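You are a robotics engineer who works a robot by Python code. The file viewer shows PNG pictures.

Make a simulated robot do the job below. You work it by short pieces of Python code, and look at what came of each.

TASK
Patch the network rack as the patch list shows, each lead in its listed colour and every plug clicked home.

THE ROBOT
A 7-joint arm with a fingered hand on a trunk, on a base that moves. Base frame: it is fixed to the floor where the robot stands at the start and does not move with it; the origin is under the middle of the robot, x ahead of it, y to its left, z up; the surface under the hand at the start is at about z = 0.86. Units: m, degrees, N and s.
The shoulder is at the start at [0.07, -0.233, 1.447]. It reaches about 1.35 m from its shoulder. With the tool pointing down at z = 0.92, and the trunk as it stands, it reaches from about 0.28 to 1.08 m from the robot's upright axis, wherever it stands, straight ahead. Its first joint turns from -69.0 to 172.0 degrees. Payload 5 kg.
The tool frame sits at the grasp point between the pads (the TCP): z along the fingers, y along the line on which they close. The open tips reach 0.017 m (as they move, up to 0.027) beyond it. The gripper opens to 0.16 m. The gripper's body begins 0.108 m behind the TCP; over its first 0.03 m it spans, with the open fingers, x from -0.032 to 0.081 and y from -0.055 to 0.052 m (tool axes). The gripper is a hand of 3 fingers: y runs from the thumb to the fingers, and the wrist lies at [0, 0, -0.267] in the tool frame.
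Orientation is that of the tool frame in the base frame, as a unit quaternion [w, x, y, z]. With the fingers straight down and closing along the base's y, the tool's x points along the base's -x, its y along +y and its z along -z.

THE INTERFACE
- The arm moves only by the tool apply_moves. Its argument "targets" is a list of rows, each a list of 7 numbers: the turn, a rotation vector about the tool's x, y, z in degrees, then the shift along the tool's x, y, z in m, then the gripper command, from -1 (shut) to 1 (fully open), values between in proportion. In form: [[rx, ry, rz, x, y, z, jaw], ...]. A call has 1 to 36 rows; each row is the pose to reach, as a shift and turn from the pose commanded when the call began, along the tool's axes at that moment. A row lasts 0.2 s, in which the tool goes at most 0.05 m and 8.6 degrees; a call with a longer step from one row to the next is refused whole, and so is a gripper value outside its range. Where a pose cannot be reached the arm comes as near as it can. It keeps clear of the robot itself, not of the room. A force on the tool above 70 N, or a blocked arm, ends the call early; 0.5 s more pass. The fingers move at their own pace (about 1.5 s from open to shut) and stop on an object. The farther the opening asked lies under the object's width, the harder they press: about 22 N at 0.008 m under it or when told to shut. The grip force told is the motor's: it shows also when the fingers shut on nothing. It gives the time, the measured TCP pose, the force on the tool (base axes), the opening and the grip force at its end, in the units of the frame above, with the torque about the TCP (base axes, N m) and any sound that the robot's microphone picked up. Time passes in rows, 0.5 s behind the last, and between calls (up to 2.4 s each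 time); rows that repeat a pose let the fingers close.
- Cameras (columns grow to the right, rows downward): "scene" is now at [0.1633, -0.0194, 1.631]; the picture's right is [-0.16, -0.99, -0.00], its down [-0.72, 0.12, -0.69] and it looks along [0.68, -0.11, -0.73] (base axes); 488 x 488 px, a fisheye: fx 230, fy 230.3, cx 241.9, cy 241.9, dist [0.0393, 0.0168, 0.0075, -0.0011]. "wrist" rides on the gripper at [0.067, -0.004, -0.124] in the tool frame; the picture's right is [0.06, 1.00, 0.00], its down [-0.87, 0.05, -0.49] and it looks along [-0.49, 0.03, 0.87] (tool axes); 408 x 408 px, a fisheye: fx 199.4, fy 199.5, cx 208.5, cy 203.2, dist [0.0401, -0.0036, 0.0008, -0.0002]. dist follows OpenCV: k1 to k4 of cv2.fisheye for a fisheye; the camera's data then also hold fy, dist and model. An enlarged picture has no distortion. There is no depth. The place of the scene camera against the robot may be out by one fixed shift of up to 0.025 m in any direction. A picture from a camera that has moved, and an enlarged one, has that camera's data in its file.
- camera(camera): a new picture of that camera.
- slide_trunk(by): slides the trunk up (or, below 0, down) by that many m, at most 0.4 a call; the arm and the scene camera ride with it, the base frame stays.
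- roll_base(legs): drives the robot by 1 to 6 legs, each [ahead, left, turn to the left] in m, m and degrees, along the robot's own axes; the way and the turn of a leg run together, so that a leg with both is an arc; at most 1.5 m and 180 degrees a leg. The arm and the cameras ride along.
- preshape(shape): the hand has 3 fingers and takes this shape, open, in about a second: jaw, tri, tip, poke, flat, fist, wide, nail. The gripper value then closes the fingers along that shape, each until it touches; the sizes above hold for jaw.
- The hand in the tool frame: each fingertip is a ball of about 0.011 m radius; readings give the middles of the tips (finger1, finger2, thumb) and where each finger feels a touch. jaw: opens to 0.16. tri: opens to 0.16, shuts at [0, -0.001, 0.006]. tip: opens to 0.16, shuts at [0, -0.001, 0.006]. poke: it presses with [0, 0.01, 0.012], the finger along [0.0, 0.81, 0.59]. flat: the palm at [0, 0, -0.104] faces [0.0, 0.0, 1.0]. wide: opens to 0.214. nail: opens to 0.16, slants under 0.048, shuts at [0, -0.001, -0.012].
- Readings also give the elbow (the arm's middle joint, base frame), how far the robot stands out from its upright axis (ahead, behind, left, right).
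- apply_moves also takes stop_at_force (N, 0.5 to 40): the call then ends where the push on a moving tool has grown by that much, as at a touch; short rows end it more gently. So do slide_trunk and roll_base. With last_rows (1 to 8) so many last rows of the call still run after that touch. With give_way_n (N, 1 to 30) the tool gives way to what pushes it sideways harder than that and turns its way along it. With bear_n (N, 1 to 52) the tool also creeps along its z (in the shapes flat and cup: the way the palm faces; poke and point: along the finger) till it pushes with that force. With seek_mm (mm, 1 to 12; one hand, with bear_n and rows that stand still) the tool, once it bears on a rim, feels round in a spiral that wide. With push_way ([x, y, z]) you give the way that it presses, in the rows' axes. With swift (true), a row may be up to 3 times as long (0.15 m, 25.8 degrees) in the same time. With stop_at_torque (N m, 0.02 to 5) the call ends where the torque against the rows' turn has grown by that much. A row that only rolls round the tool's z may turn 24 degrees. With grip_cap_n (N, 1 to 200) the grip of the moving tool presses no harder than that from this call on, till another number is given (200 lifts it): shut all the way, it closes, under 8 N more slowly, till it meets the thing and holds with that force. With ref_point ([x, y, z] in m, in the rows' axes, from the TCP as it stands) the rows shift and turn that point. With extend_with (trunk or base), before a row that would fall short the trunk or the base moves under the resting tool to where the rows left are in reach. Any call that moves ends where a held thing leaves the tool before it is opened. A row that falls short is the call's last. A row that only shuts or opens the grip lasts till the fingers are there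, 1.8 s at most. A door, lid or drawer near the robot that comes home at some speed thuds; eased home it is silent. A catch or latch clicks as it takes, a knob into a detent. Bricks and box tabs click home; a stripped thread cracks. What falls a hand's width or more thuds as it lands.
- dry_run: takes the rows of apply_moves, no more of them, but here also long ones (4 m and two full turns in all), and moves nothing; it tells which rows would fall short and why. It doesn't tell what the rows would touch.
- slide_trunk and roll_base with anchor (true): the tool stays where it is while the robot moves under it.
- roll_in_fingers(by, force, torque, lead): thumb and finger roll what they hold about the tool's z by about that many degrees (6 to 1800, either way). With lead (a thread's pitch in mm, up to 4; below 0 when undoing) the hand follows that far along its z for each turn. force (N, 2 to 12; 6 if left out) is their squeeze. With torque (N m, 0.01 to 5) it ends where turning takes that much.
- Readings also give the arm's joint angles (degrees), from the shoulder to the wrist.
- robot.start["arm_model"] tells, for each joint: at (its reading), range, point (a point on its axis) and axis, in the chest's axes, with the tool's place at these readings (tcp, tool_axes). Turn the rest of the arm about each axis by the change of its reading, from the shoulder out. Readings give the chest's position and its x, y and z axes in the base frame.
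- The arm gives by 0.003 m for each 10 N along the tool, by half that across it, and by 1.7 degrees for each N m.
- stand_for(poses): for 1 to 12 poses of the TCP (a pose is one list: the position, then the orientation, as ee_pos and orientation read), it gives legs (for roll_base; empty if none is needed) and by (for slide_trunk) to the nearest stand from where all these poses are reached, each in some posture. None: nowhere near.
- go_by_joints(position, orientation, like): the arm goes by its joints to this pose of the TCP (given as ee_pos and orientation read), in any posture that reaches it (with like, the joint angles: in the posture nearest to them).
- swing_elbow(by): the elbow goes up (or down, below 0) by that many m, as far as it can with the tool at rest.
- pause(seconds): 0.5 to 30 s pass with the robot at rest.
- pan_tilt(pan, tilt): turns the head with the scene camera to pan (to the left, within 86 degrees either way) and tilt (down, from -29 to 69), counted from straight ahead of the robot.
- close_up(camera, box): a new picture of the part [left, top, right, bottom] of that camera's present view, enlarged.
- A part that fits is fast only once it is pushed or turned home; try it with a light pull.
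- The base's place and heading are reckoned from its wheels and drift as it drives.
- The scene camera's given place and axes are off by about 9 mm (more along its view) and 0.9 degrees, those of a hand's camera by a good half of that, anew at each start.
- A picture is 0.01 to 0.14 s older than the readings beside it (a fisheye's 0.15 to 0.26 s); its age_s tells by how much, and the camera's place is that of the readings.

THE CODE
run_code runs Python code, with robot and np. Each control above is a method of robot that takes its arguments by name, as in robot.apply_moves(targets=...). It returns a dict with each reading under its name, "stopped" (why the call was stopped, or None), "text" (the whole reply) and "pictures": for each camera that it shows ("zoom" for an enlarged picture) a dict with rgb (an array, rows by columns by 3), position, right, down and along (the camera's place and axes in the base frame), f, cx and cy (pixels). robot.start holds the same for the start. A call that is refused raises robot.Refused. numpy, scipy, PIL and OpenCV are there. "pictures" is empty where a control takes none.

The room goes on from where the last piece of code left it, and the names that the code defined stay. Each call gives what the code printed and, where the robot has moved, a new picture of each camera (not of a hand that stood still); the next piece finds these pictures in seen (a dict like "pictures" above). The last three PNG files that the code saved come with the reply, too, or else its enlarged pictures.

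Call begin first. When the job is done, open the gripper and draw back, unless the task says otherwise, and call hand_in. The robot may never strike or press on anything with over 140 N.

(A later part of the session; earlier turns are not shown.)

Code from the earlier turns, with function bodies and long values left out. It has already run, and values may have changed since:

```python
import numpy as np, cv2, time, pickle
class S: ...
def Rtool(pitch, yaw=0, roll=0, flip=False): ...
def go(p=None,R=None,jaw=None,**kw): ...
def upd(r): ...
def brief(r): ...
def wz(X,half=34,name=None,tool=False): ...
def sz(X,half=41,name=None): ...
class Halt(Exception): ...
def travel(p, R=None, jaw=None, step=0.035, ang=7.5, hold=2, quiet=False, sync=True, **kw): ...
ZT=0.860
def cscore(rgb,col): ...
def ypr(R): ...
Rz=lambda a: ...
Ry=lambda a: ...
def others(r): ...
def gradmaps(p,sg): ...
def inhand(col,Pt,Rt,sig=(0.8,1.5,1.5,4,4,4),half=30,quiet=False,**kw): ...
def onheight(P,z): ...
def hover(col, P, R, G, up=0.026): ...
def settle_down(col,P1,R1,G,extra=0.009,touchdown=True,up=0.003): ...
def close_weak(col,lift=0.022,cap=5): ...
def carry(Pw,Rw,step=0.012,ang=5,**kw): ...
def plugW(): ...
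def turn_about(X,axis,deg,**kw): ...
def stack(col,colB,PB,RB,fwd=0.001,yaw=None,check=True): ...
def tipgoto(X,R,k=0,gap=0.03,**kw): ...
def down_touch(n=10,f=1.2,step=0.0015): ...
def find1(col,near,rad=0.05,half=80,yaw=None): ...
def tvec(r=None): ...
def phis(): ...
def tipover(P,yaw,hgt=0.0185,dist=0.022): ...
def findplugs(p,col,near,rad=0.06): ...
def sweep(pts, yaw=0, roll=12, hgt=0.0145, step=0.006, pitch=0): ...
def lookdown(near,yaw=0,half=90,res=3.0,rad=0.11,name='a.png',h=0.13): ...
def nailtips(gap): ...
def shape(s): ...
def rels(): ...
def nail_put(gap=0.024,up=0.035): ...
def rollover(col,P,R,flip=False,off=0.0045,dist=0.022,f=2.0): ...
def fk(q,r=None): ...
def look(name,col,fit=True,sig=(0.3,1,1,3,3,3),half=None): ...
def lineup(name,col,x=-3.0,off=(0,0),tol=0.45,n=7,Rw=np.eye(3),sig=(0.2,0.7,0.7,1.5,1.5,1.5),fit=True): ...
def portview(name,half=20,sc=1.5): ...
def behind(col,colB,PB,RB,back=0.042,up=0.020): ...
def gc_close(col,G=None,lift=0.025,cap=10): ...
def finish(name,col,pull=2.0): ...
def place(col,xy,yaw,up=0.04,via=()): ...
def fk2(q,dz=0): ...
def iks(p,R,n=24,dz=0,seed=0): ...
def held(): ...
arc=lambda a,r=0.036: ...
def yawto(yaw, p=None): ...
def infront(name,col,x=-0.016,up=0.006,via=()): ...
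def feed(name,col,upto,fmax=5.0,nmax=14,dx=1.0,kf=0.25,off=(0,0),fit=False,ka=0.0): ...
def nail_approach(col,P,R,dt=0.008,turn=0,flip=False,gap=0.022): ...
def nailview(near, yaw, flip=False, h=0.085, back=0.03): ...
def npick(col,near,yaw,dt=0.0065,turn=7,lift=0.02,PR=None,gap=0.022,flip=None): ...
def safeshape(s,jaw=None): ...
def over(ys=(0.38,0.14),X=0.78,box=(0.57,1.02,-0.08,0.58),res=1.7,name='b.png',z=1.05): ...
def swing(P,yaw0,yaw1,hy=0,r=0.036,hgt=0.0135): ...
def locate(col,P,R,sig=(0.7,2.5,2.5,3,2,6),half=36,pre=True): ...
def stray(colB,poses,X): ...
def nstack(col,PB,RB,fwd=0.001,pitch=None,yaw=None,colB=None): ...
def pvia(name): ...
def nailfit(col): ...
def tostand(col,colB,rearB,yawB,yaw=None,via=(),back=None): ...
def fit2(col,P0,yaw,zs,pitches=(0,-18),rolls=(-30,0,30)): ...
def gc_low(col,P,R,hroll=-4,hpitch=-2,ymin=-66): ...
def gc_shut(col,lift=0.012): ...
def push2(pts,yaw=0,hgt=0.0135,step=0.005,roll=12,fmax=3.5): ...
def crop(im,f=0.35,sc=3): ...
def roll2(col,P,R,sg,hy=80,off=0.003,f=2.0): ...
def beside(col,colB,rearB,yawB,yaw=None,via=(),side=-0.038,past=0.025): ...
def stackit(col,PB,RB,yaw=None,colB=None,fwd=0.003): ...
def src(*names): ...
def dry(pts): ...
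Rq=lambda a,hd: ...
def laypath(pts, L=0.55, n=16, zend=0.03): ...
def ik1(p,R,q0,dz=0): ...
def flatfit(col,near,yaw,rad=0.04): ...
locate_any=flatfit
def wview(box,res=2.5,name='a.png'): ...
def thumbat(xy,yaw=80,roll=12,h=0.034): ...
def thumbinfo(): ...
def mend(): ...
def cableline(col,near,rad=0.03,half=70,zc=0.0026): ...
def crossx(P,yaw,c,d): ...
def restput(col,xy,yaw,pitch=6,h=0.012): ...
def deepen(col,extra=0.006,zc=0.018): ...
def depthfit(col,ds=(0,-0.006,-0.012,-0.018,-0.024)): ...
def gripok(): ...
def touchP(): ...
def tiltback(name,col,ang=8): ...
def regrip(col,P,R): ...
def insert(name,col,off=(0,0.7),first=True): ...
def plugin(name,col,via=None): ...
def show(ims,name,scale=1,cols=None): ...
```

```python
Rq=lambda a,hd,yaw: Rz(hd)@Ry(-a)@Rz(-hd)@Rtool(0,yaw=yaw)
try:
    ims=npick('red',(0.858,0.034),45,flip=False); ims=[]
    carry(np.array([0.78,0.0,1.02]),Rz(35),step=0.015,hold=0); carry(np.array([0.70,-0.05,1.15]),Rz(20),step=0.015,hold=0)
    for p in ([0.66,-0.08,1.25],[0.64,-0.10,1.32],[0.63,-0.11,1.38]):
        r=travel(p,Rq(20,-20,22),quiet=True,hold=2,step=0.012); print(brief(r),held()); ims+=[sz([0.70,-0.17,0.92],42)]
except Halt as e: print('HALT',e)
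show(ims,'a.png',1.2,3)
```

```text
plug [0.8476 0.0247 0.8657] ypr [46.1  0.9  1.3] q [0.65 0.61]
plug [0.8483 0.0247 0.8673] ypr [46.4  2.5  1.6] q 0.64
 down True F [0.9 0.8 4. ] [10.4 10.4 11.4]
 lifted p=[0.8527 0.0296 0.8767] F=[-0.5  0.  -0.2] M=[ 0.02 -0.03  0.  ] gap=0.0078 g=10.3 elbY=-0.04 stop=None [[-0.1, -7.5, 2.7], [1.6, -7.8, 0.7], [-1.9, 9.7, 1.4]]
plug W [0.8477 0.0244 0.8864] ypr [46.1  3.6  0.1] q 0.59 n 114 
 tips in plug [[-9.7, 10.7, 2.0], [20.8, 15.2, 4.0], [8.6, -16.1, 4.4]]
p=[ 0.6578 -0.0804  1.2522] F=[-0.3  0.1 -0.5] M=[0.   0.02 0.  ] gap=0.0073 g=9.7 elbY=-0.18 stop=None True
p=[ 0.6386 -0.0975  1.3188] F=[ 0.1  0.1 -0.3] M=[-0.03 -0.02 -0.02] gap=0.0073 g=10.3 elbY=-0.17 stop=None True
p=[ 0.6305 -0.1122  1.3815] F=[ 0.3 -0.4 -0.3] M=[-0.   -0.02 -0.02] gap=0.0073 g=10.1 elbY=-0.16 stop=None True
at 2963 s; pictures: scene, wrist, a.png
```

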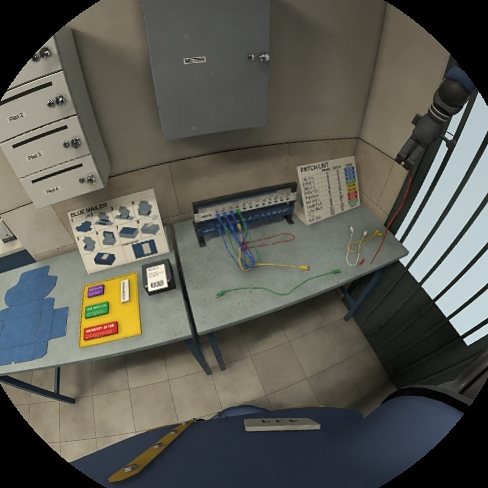

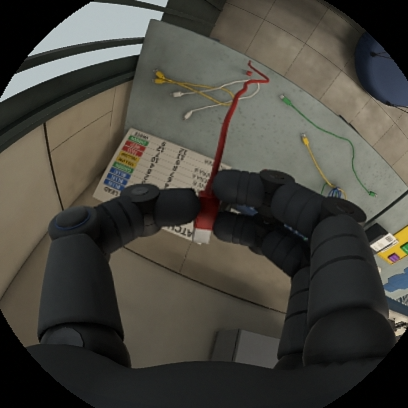

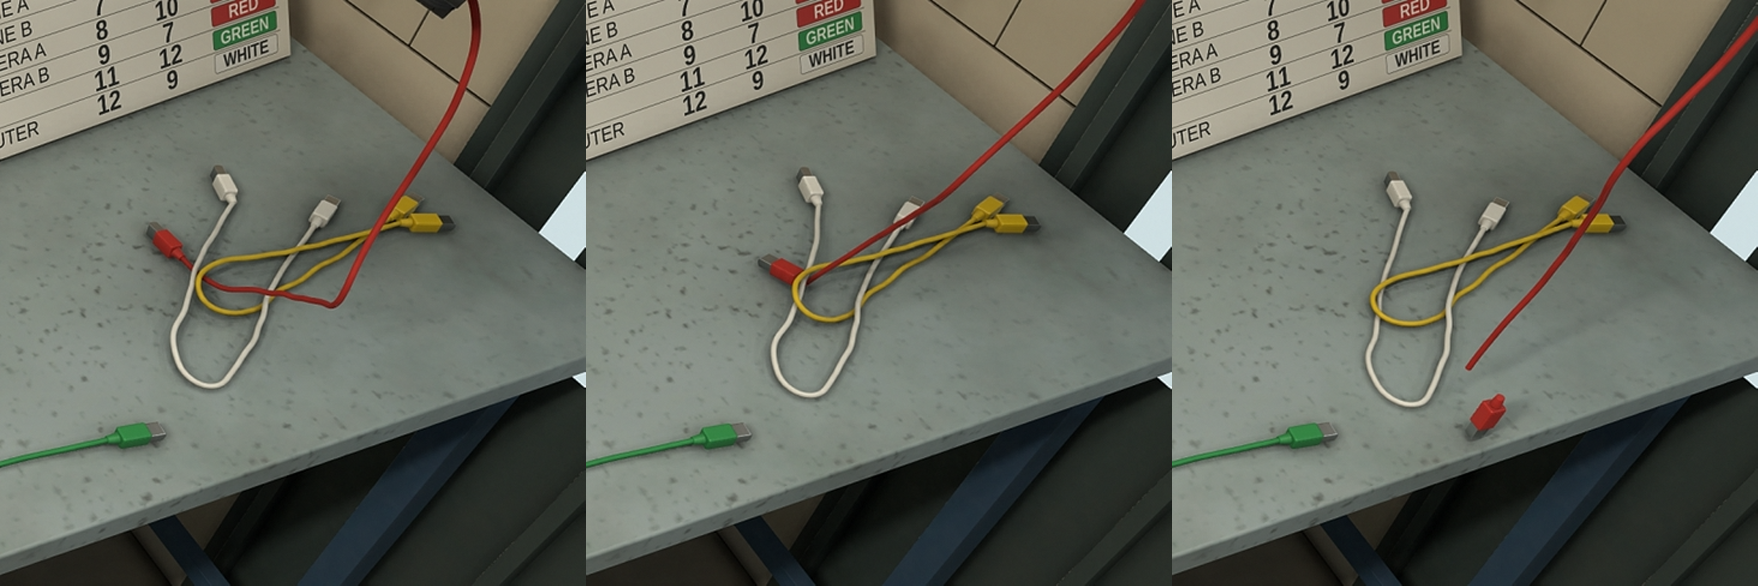

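```python
code='''
def laydown(pts,first=None,nlast=None):
    LP_=laypath(pts); y0=LP_[0][3]; u=Rz(y0)[:2,0]; t=np.array(pts[0])
    seq=[(*(t+u*0.035),1.45,y0)]
    for v in seq: carry(np.array(v[:3]),Rz(v[3]),step=0.012,ang=4,hold=0)
    upd(robot.pause(seconds=3))
    for v in [(*(t+u*0.045),1.41,y0),(*(t+u*0.07),1.385,y0)]+LP_[:nlast]: carry(np.array(v[:3]),Rz(v[3]),step=0.012,ang=6,hold=0)
    go(hold=2,quiet=True); print(brief(S.r),held()); return LP_
'''
open('h74.py','w').write(code); exec(code)
try:
    travel([0.72,-0.11,1.45],Rq(15,-20,22),quiet=True,hold=0,step=0.012)
    carry(np.array([0.80,-0.10,1.45]),Rz(70),step=0.012,ang=4,hold=0)
    LPa=laydown([(0.85,-0.145),(0.77,-0.05),(0.712,0.02),(0.708,0.058),(0.745,0.068),(0.805,0.01),(0.875,-0.075)],nlast=15)
    show([sz([0.78,-0.05,0.87],60)],'a.png',1.5)
except Halt as e: print('HALT',e)
```

```text
course 0.500 m
p=[ 0.8109 -0.1089  1.4187] F=[ 0.3 -1.3  0.3] M=[-0.01 -0.01 -0.05] gap=0.0073 g=9.6 elbY=-0.02 stop=None ['touch: [[0.0125, 0.005, -0.0039], [-0.0139, 0.0059, -0.012], [-0.0034, -0.0069, -0.0095]]', 'out of reach, approached as far as the arm can: row 3 (row 3: joint 3, 5 at its end (1 is at the shoulder); short by 0.008 m and 6.0 degrees)']
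HALT fell short
at 2986 s; pictures: scene, wrist
```

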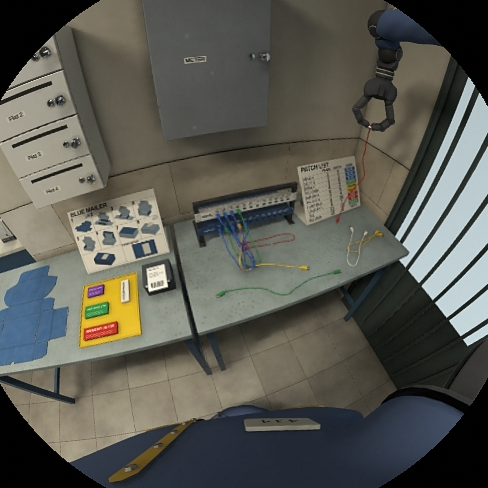

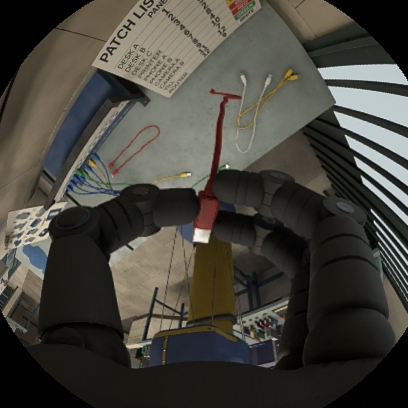

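```python
try:
    pts=[(0.85,-0.145),(0.77,-0.05),(0.712,0.02),(0.708,0.058),(0.745,0.068),(0.805,0.01),(0.875,-0.075)]
    LPa=laypath(pts); y0=LPa[0][3]; u=Rz(y0)[:2,0]; t=np.array(pts[0]); print(np.round(LPa,3))
    for v in [(*(t+u*0.05),1.40,y0),(*(t+u*0.07),1.375,y0)]+LPa[:8]: carry(np.array(v[:3]),Rz(v[3]),step=0.012,ang=6,hold=0)
    go(hold=2,quiet=True); print(brief(S.r),held())
    show([sz([0.78,-0.05,0.90],60)],'a.png',1.5)
except Halt as e: print('HALT',e)
```

```text
course 0.500 m
[[  0.769  -0.046   1.34  140.48 ]
 [  0.745  -0.03    1.309 135.08 ]
 [  0.723  -0.011   1.278 125.452]
 [  0.706   0.013   1.247 114.193]
 [  0.696   0.041   1.216  91.908]
 [  0.692   0.072   1.185  17.008]
 [  0.716   0.102   1.153 -11.836]
 [  0.778   0.075   1.122 -40.669]
 [  0.804   0.049   1.091 -57.963]
 [  0.815   0.013   1.06  -64.567]
 [  0.821  -0.017   1.029 -64.404]
 [  0.83   -0.045   0.998 -56.994]
 [  0.841  -0.065   0.97  -42.828]
 [  0.846  -0.069   0.943 -37.232]
 [  0.852  -0.072   0.917 -30.915]
 [  0.859  -0.074   0.895 -24.082]
 [  0.875  -0.075   0.89   -8.026]]
p=[0.784  0.0681 1.1138] F=[-0.2 -0.2 -0.3] M=[0.   0.   0.02] gap=0.0072 g=9.9 elbY=-0.09 stop=None True
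at 3010 s; pictures: scene, wrist, a.png
```

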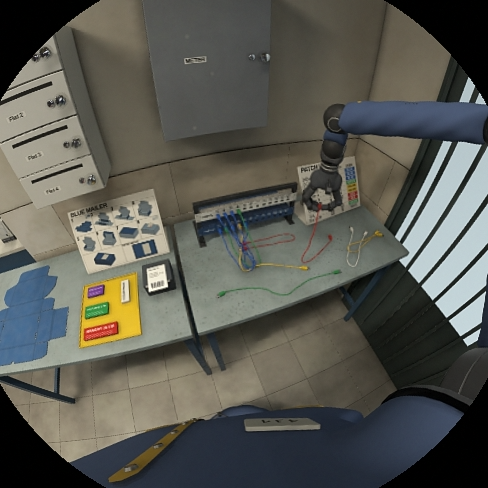

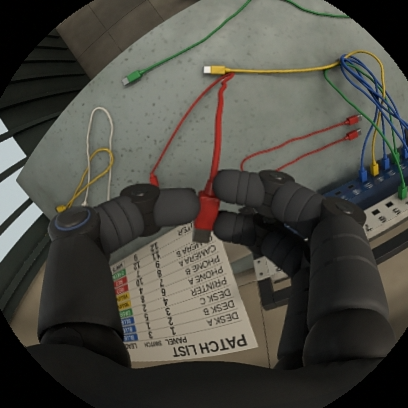

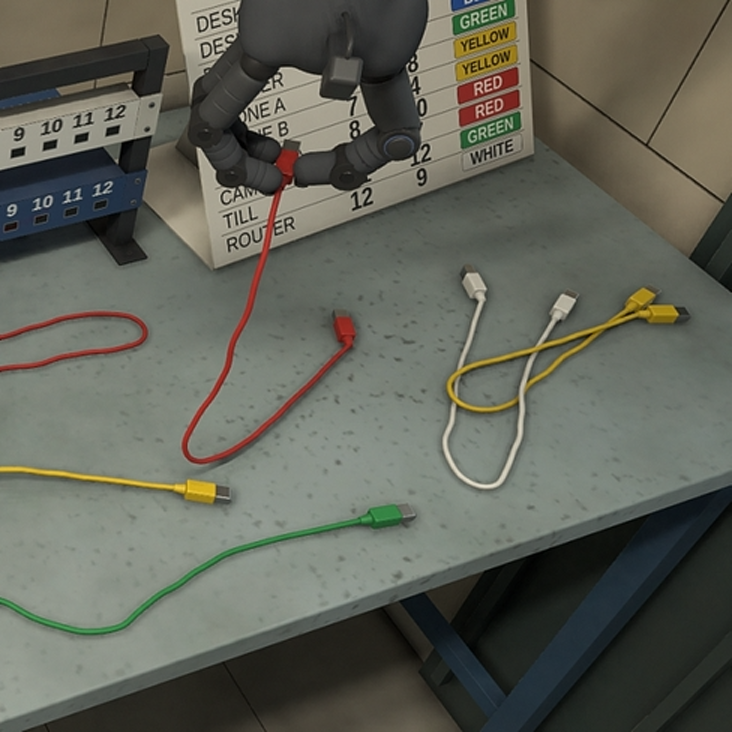

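```python
try:
    for v in [(0.81,0.03,1.06,-55),(0.84,-0.02,0.98,-52),(0.865,-0.055,0.92,-50),(0.868,-0.055,0.90,-50)]: carry(np.array(v[:3]),Rz(v[3]),step=0.012,ang=6,hold=0)
    go(hold=2,quiet=True); im=nailfit('red')
    show([im,sz([0.80,-0.03,0.87],45),wz([0.82,-0.08,0.865],70)],'a.png',1.2)
except Halt as e: print('HALT',e)
```

```text
in hand [-50.4  -7.2   0.1] q [0.57 0.58] [[-9.4, 9.8, 5.0], [20.6, 15.0, 3.1], [8.5, -16.2, 5.1]]
at 3019 s; pictures: scene, wrist, a.png
```

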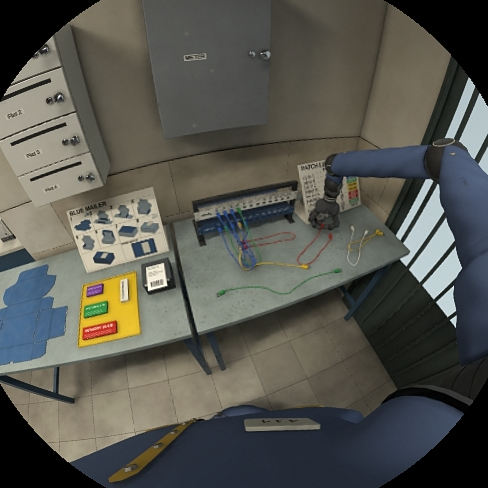

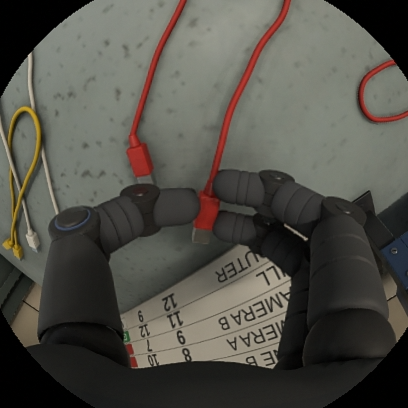

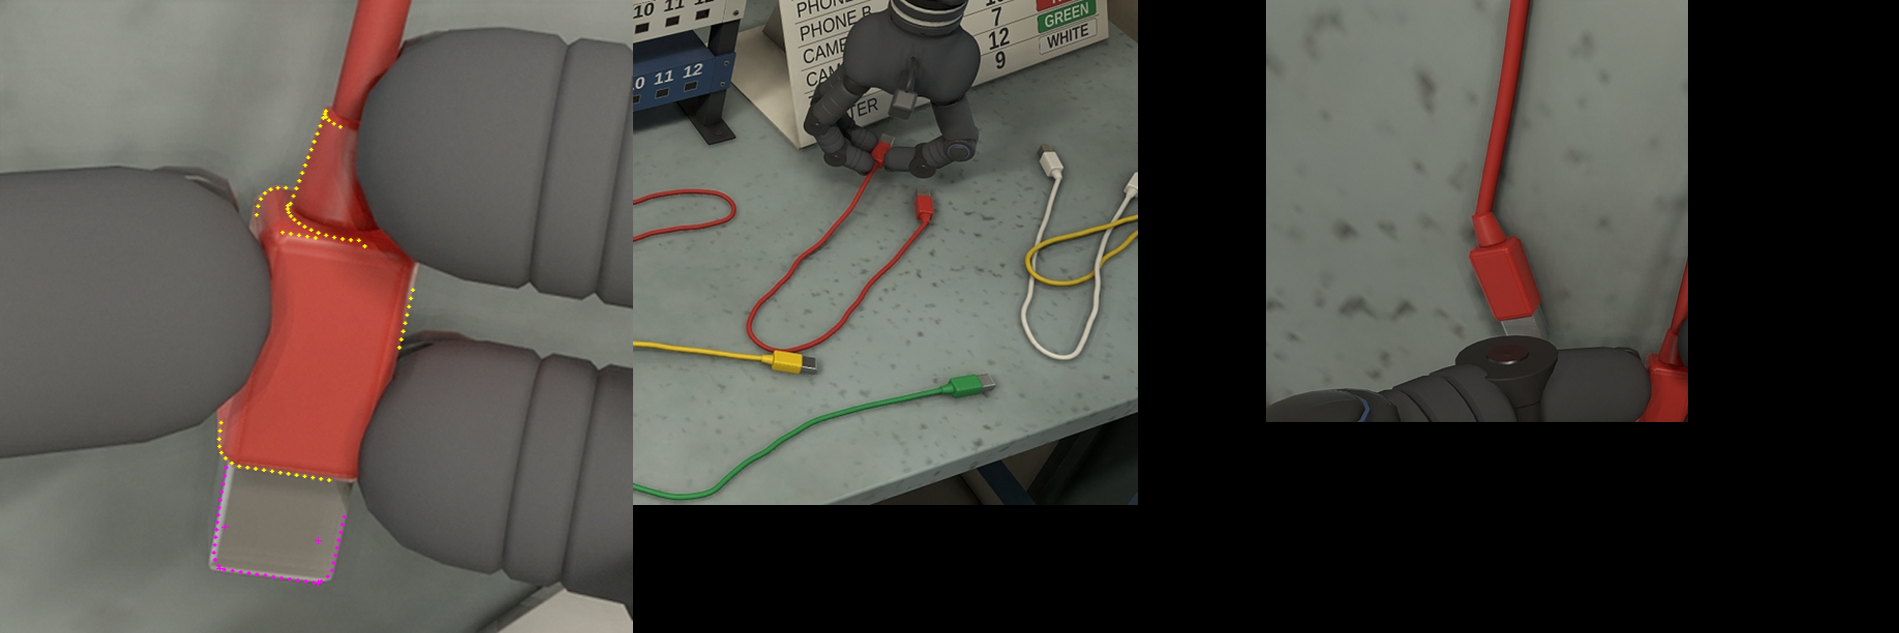

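```python
try:
    carry(np.array([0.868,-0.05,ZT+0.06]),Rz(-55),step=0.012)
    PB,RB,imB=flatfit('red',(0.83,-0.085),-22,rad=0.03)
    carry(np.array([PB[0]+0.003,PB[1]+0.008,ZT+0.05]),Rz(-60),step=0.008); im=nailfit('red')
    PB2,RB2,im2=locate('red',PB,RB,sig=(0.7,2.5,2.5,3,2,4)); PB2=onheight(PB2,ZT+0.0062); print(PB,PB2)
    show([imB,im,im2],'a.png',1.0,3)
except Halt as e: print('HALT',e)
```

```text
plug [ 0.8134 -0.0836  0.8657] ypr [-30.4   0.8  -0.8] q [0.61 0.58]
 in hand [-60.3  -1.7  -0.3] q [0.52 0.52] [[-9.1, 9.5, 5.7], [20.8, 15.0, 3.0], [9.0, -16.3, 5.3]]
plug [ 0.8148 -0.0846  0.8663] ypr [-30.    0.6   0.9] q 0.34
[ 0.8135 -0.0832  0.8665] [ 0.8148 -0.0846  0.8662]
at 3022 s; pictures: scene, wrist, a.png
```

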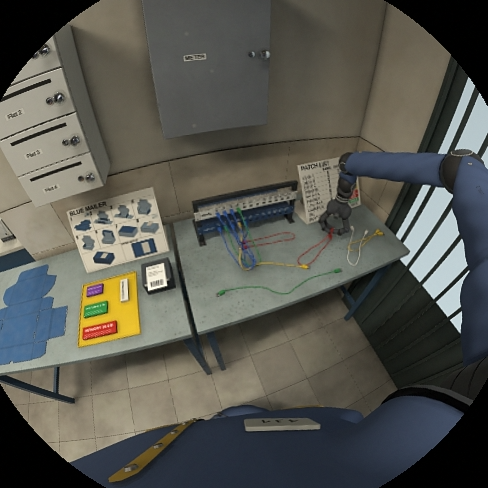

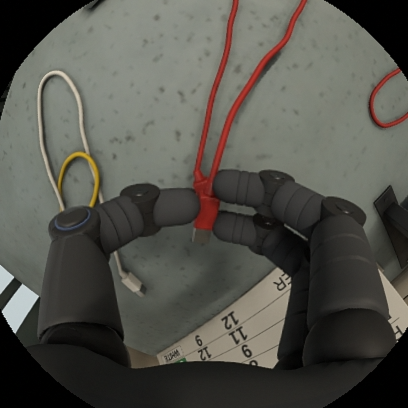

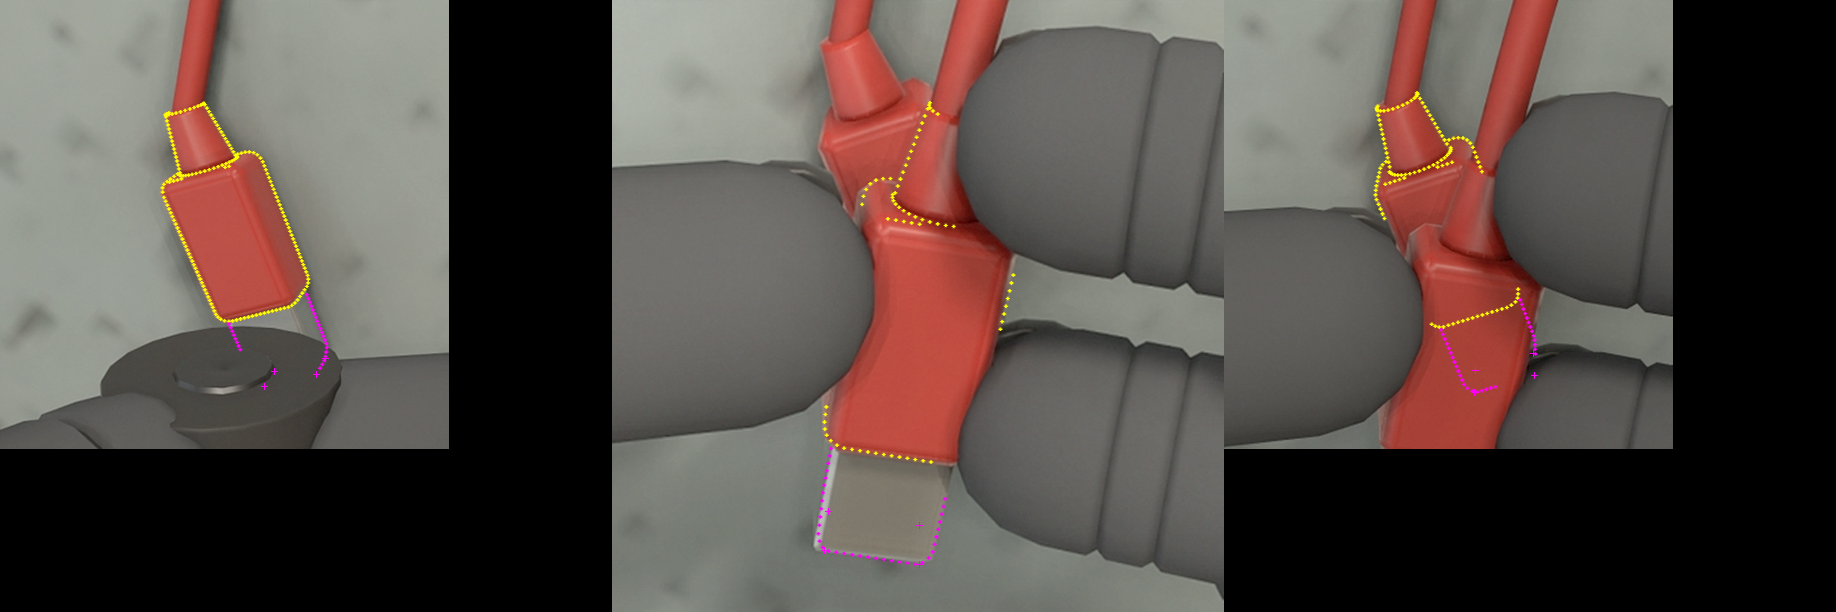

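```python
try:
    P,R,ims=nstack('red',PB2+Rz(-63)@[0,-0.0015,0],Rz(-30),fwd=-0.001,yaw=-63,pitch=0)
    if abs(ypr(R)[2])<12 and S.q>0.4: ims+=regrip('red',P,R)
    show(ims,'a.png',1.0,4)
except Halt as e: print('HALT',e)
```

```text
down True F [-0.5  0.1  1.5] plug [0.4 0.9 3.3]
plug [ 0.8183 -0.0809  0.8778] ypr [-72.9   2.8   2.5] q 0.29
plug [ 0.8204 -0.08    0.8782] ypr [-80.3   1.6  -1.4] q 0.53
 on top [2.8 0.1 0.2]
plug [ 0.8193 -0.0795  0.8787] ypr [-80.6   0.7   0.8] q 0.51
 hover shift [ 0.  -0.8  0.4]
 tips [[-7.8, 17.3, 3.6], [4.3, -22.9, 1.2]] mend [ 0.   0.6 -2. ] F [0.1 0.1 0. ] [] q 0.53
plug W [ 0.8204 -0.0803  0.8776] ypr [-80.7  -0.7  -1.2] q 0.54 n 156 
 tips in plug [[-9.6, 17.0, 1.8], [10.2, 10.8, 24.4], [2.9, -23.1, -0.6]]
 F [0.2 0.2 0.1] []
at 3042 s; pictures: scene, wrist, a.png
```

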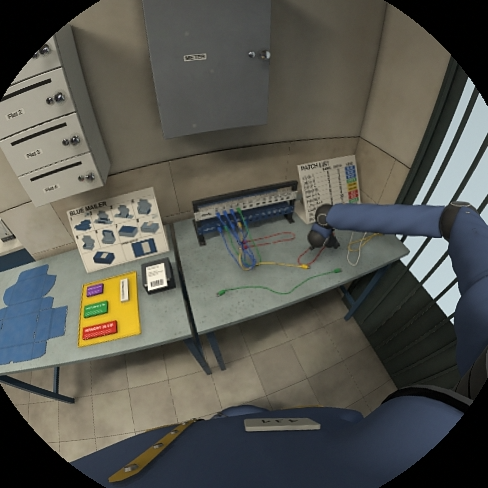

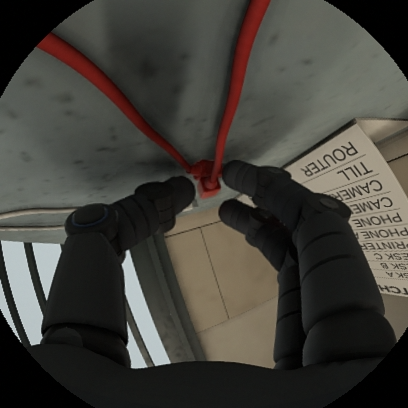

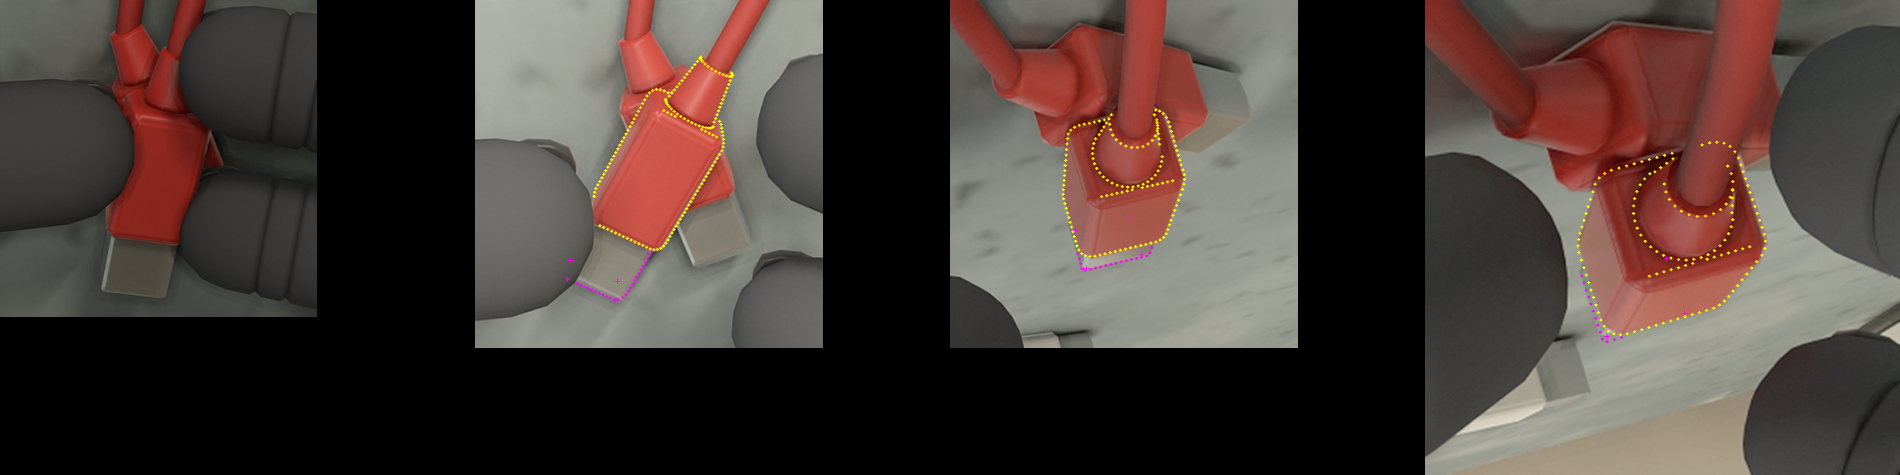

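```python
try:
    res=plugin('S7','red',via=[(0.85,-0.04,0.935,-60),(0.885,0.04,0.95,-30),(0.905,0.13,0.95,-8)])
except Halt as e: print('HALT',e)
```

```text
before [[-7.3, 16.8, 2.0], [12.5, 10.8, 24.7], [5.3, -23.3, -0.1]]
 shut p=[ 0.8152 -0.0809  0.8882] F=[-0.1  0.2 -0. ] M=[-0.05 -0.01  0.01] gap=0.0032 g=5.5 elbY=-0.10 stop=None [[-5.1, -5.8, 1.3], None, [3.0, 8.8, 4.6]]
plug W [ 0.822  -0.0803  0.8787] ypr [-79.6  -4.   -5.4] q 0.66 n 76 
 tips in plug [[-5.8, 12.0, 0.4], [12.7, -3.6, 19.7], [3.8, -17.1, 1.7]]
 lifted p=[ 0.8149 -0.0805  0.9156] F=[-0.1 -0.2 -0.3] M=[0.   0.02 0.  ] gap=0.0023 g=7.2 elbY=-0.10 stop=None [[-5.6, -5.5, 0.9], [6.2, -2.8, 12.5], [3.1, 8.6, 4.8]]
plug W [ 0.8222 -0.0799  0.9062] ypr [-80.3  -3.   -9.1] q 0.67 n 79 
 tips in plug [[-6.1, 11.5, 1.0], [12.6, -8.2, 19.1], [3.3, -17.1, 1.2]]
 front [-15.4   3.1  -2.5] [ 1.1  1.2 -1.4] p=[0.9478 0.2264 0.9351] F=[-0.   0.1 -0.2] M=[0.01 0.01 0.  ] gap=0.0000 g=6.9 elbY=-0.10 stop=None [[-4.2, -6.2, 1.1], [5.5, -4.2, 6.2], [2.4, 8.3, 3.2]] q 0.65
  line [-15.4   3.1  -2.6] [ 1.1  1.2 -1.7] F [-0.   0.1 -0.2] reg 9 q 0.64
  line [-6.3 -0.5  3.5] [ 0.2 -0.1 -1. ] F [-0.2 -0.  -0.2] reg 14 q 0.64
  line [-4.4 -0.8  0.6]
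  line [-4.7 -0.4  0.5] [ 0.5  0.3 -1.1] F [ 0.6 -0.  -0.4] reg 10 q 0.62
  line [-3.1  0.1  1.8] [-0.3  0.3 -1.6] F [ 0.1  0.2 -0.7] reg 10 q 0.61
  line [-3.2  0.2  0.4] [-0.4  1.1 -2.1] F [ 0.4  0.  -0. ] reg 10 q 0.61
  line [-4.3 -1.1  1.6] [ 0.1 -0.9 -0.2] F [ 0.3 -0.1 -0.1] reg 10 q 0.61
  line [-1.6  0.1  0.2]
  feed mm/N -1.7/0.2 0.1/0.9 0.4/1.5 0.7/1.0 1.3/1.7 1.8/2.9 2.9/4.2 4.1/3.2 4.9/3.8 5.3/4.7 -> deep nose [ 5.3 -0.7  0.8] [-0.5 -0.7 -1.4] F [-4.7 -0.7  0.1] []
  feed mm/N 5.9/6.1 6.5/7.2 7.3/10.0 8.0/12.4 10.4/9.6 -> snap nose [10.4 -0.6  0.5] [-0.6  0.3  0.1] F [-9.6  0.2 -0.6] ['heard: snap']
 pull 2.8 N nose [ 9.3 -0.9  0.7] after 6 steps []
plug [0.9746 0.2318 0.929 ] ypr [ 2.4 -0.3  0.5] q 0.65
 seated rear [-25.4  -1.2   0.4] [ 0.1  0.  -0.5]
done
at 3086 s; pictures: scene, wrist, a.png
```

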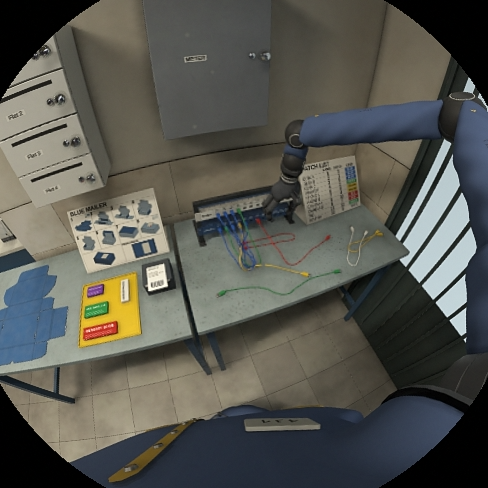

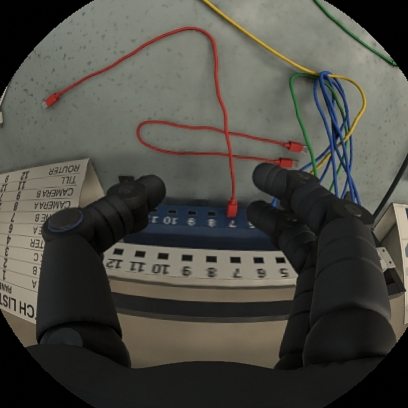

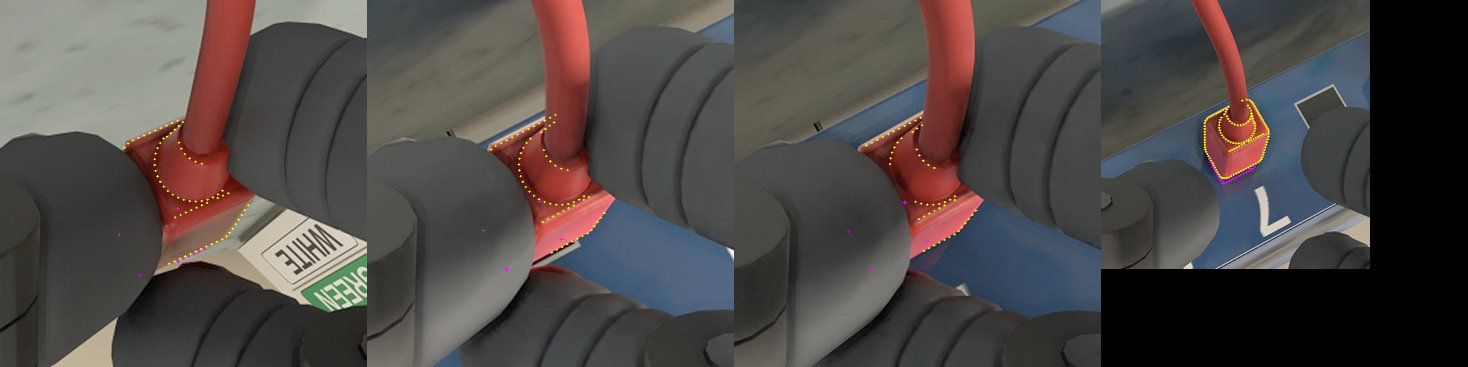

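```python
im=over(ys=(0.28,0.04,-0.20),X=0.77,box=(0.57,1.0,-0.46,0.55),res=1.85,z=1.10)
```

```text
at 3092 s; pictures: scene, wrist, b.png
```

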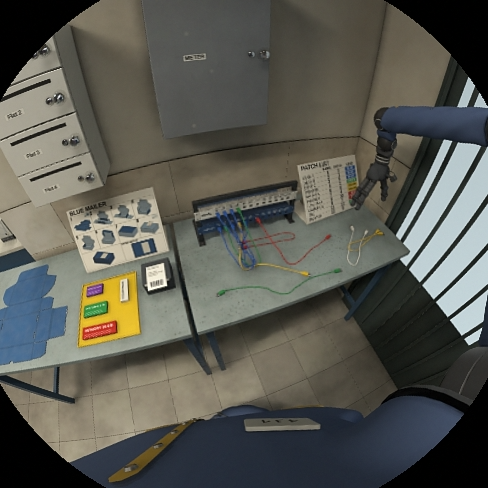

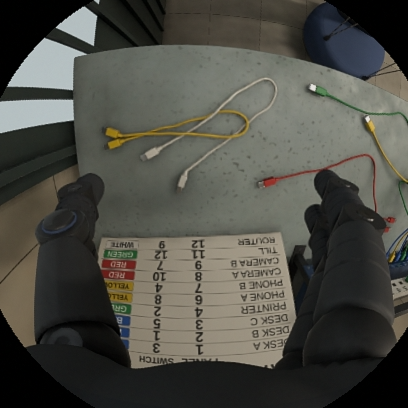

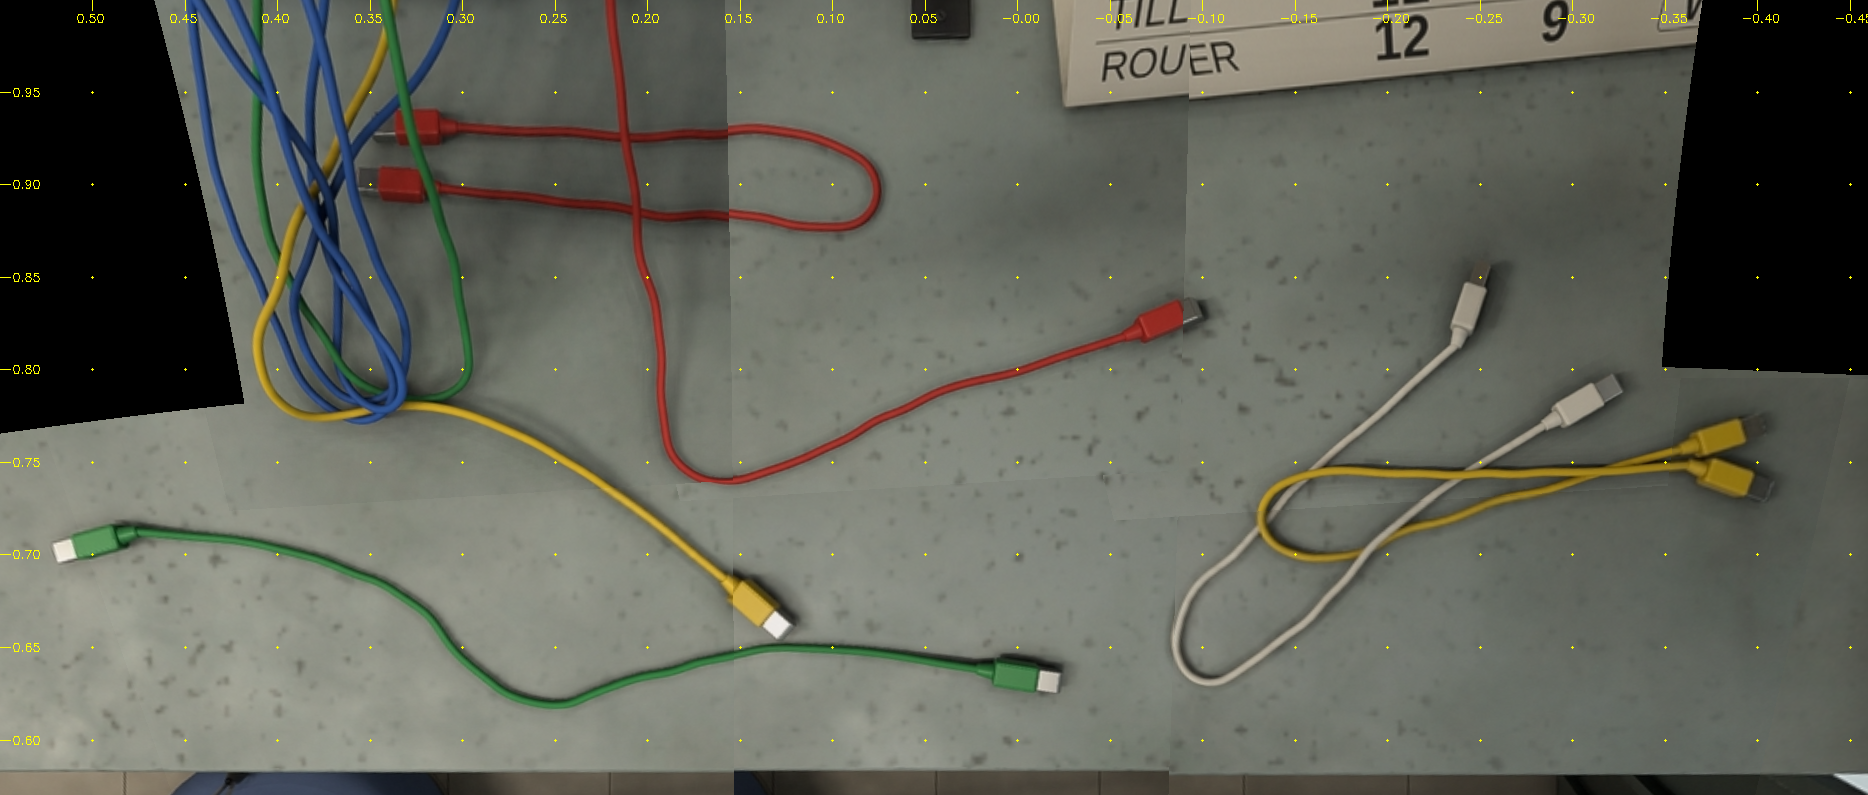

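```python
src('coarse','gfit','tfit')
nailview((0.83,-0.243),-20,False); print(brief(S.r))
z=wz([0.83,-0.243,ZT+0.006],70); z2=wz([0.83,-0.243,ZT+0.006],36)
g=lambda z: np.repeat((cscore(z['rgb'],'white')*255).astype(np.uint8)[...,None],3,2)
show([z,g(z),z2,g(z2)],'a.png',1.0,4)
```

```text
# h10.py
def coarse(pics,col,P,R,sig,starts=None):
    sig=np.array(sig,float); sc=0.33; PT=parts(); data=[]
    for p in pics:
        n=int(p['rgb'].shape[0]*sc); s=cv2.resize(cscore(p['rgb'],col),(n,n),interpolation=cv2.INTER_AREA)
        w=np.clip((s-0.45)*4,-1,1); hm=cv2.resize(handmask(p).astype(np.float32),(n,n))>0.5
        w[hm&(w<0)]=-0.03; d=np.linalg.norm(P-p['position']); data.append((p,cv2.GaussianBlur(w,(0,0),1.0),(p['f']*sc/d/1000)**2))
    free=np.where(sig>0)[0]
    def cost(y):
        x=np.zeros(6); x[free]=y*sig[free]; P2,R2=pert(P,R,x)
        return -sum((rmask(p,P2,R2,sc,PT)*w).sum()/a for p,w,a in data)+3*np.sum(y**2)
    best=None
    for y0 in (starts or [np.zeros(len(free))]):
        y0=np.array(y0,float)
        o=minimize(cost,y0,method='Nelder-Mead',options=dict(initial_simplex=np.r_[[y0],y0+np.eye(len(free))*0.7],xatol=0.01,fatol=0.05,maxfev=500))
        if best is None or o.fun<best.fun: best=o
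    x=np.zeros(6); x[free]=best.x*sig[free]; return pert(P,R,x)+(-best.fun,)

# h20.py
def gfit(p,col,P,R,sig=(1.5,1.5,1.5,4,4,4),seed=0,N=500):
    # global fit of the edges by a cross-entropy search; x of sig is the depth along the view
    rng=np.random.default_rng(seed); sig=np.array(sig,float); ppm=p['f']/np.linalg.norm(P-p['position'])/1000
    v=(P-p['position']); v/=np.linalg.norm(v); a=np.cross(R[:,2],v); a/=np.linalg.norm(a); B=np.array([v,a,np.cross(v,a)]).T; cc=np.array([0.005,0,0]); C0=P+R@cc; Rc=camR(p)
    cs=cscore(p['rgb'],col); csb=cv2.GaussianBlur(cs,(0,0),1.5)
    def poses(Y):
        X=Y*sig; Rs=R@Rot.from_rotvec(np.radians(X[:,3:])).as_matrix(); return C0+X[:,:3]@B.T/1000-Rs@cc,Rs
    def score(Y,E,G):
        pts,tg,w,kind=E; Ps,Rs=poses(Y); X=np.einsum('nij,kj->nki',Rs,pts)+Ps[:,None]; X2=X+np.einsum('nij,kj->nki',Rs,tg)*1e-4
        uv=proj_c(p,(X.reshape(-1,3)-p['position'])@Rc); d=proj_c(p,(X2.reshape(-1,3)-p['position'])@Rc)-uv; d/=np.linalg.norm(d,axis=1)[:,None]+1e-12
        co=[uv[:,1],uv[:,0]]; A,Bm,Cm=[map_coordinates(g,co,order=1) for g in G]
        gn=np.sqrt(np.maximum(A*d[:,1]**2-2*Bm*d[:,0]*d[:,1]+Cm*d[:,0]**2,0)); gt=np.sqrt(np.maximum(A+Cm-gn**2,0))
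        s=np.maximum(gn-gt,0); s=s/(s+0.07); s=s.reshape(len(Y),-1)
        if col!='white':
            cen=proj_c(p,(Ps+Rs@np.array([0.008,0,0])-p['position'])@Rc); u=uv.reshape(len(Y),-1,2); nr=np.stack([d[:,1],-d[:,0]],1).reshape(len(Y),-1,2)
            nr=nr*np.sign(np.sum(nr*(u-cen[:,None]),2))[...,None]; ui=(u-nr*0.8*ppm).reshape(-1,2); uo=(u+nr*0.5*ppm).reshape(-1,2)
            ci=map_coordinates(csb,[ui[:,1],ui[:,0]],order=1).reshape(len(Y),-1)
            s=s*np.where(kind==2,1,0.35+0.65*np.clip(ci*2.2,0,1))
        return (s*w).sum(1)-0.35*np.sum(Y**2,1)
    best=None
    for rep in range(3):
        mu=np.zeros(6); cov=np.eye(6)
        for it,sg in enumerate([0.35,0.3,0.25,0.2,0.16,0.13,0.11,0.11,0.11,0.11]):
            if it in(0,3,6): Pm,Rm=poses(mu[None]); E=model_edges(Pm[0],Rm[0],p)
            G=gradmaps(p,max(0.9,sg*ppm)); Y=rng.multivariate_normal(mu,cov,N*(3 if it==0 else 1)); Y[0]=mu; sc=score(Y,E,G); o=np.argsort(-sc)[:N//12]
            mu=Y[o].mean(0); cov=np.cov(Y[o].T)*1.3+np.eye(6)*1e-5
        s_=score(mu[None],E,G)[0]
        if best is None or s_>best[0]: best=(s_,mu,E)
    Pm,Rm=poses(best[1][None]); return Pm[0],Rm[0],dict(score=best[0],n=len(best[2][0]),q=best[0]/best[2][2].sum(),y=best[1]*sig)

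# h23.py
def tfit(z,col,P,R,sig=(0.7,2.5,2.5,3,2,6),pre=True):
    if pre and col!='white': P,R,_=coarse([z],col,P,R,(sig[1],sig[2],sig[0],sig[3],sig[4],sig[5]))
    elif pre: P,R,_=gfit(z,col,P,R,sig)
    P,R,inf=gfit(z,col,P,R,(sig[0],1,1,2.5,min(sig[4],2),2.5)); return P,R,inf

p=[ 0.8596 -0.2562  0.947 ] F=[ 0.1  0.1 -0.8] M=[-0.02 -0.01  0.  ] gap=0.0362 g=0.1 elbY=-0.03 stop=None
at 3099 s; pictures: scene, wrist, a.png
```

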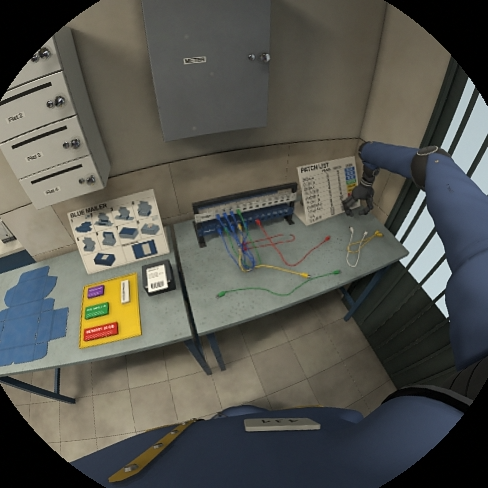

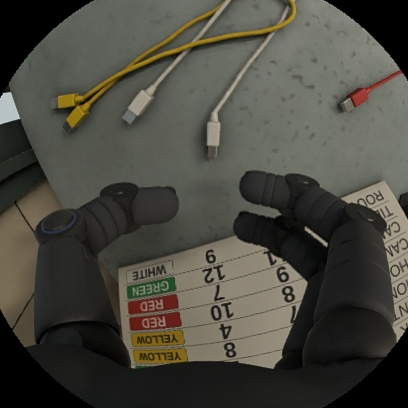

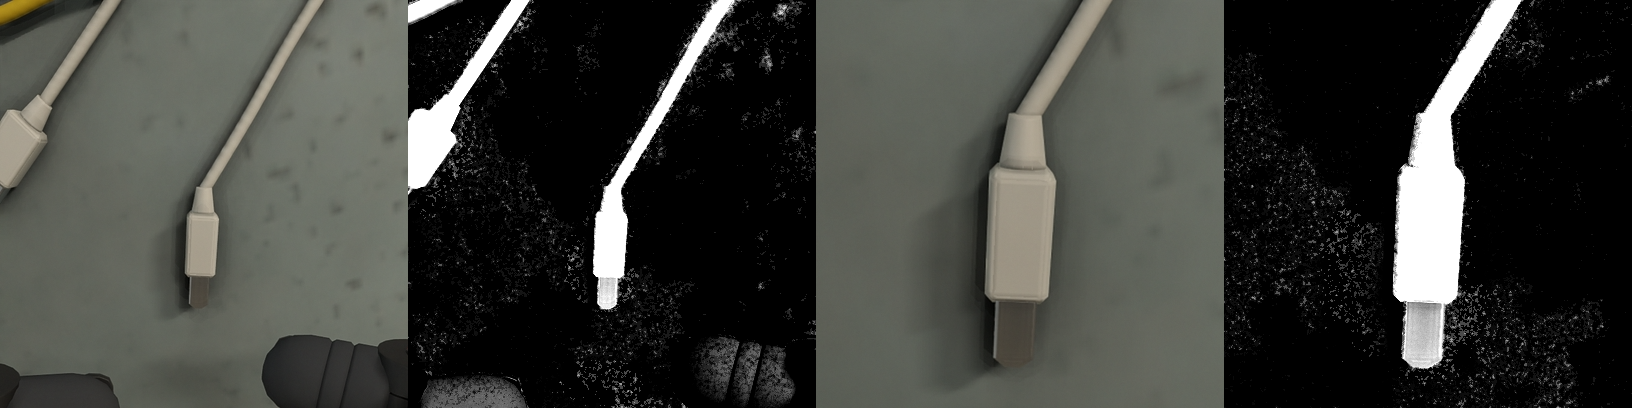

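```python
code='''
def cscore(rgb,col):
    x=rgb.astype(np.float32); r,g,b=x[...,0],x[...,1],x[...,2]; s=r+g+b+30
    if col=='blue': v=(b-r)/s/0.25
    elif col=='green': v=(g-(r+b)/2)/s/0.25
    elif col=='red': v=(r-(g+b)/2)/s/0.33
    elif col=='yellow': v=((r+g)/2-b)/s/0.30
    else:
        m=np.median(s[s>60]) if (s>60).any() else 300; h=cv2.GaussianBlur((r-g)/s,(0,0),1.2)
        v=np.clip(h/0.010+0.45,0,1)*np.clip((s-0.85*m)/(0.2*m),0,1)*np.clip((0.16-(r-b)/s)/0.04,0,1)
    return np.clip(v,0,1)
def npick(col,near,yaw,dt=0.0065,turn=7,lift=0.02,PR=None,gap=0.022,flip=None,side=False):
    ims=[]; yaw=ypr(PR[1])[0] if PR is not None else yaw
    if flip is None: flip=not(-110<(yaw+180)%360-180<150)
    nailview(near if PR is None else PR[0],yaw,flip)
    if PR is None: P,R,im=locate_any(col,near,yaw); ims.append(im)
    else: P,R=PR
    S.PR=(P,R)
    if abs(ypr(R)[2])>50 and not side: show(ims,'a.png'); raise Halt('on its side')
    ims+=nail_approach(col,P,R,dt=dt,turn=-turn if flip else turn,gap=gap,flip=flip)[1:]
    r=go(jaw=-1,hold=3,grip_cap_n=10,quiet=True)
    r=go(S.cp+[0,0,lift],step=0.007,hold=2,quiet=True); print(' lifted',brief(r),rels())
    Rt=S.Rt if side else S.R.T@Rz(ypr(S.R@S.Rt)[0]); S.Pt,S.Rt,im,z=inhand(col,S.Pt,Rt,sig=(0.7,2,2,4,4,4),half=40); ims.append(im)
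    if not held() or None in rels(): show(ims,'a.png'); raise Halt('poor pinch')
    return ims
'''
open('h75.py','w').write(code); exec(code)
try:
    ims=npick('white',(0.833,-0.243),-20,flip=False,side=True); show(ims,'a.png',1,3)
except Halt as e: print('HALT',e)
```

```text
plug [ 0.8217 -0.2386  0.8662] ypr [-18.7  -2.5  90.1] q [0.53 0.7 ]
plug [ 0.8212 -0.2397  0.8676] ypr [-19.1   1.2  88.9] q 0.66
 down True F [ 0.8 -0.2  4.8] [10.2 10.5 10.9]
 lifted p=[ 0.8272 -0.2415  0.8781] F=[-0.3  0.   0.2] M=[-0.01  0.01 -0.05] gap=0.0059 g=9.9 elbY=-0.05 stop=None [[-2.5, -8.9, 2.7], [-0.7, -7.9, -1.5], [1.8, 8.1, 2.4]]
plug W [ 0.8205 -0.2423  0.8881] ypr [-5.8  0.2 87.1] q 0.49 n 103 
 tips in plug [[-7.9, 3.1, -11.2], [23.5, 2.5, -14.6], [4.9, 3.9, 15.0]]
at 3113 s; pictures: scene, wrist, a.png
```

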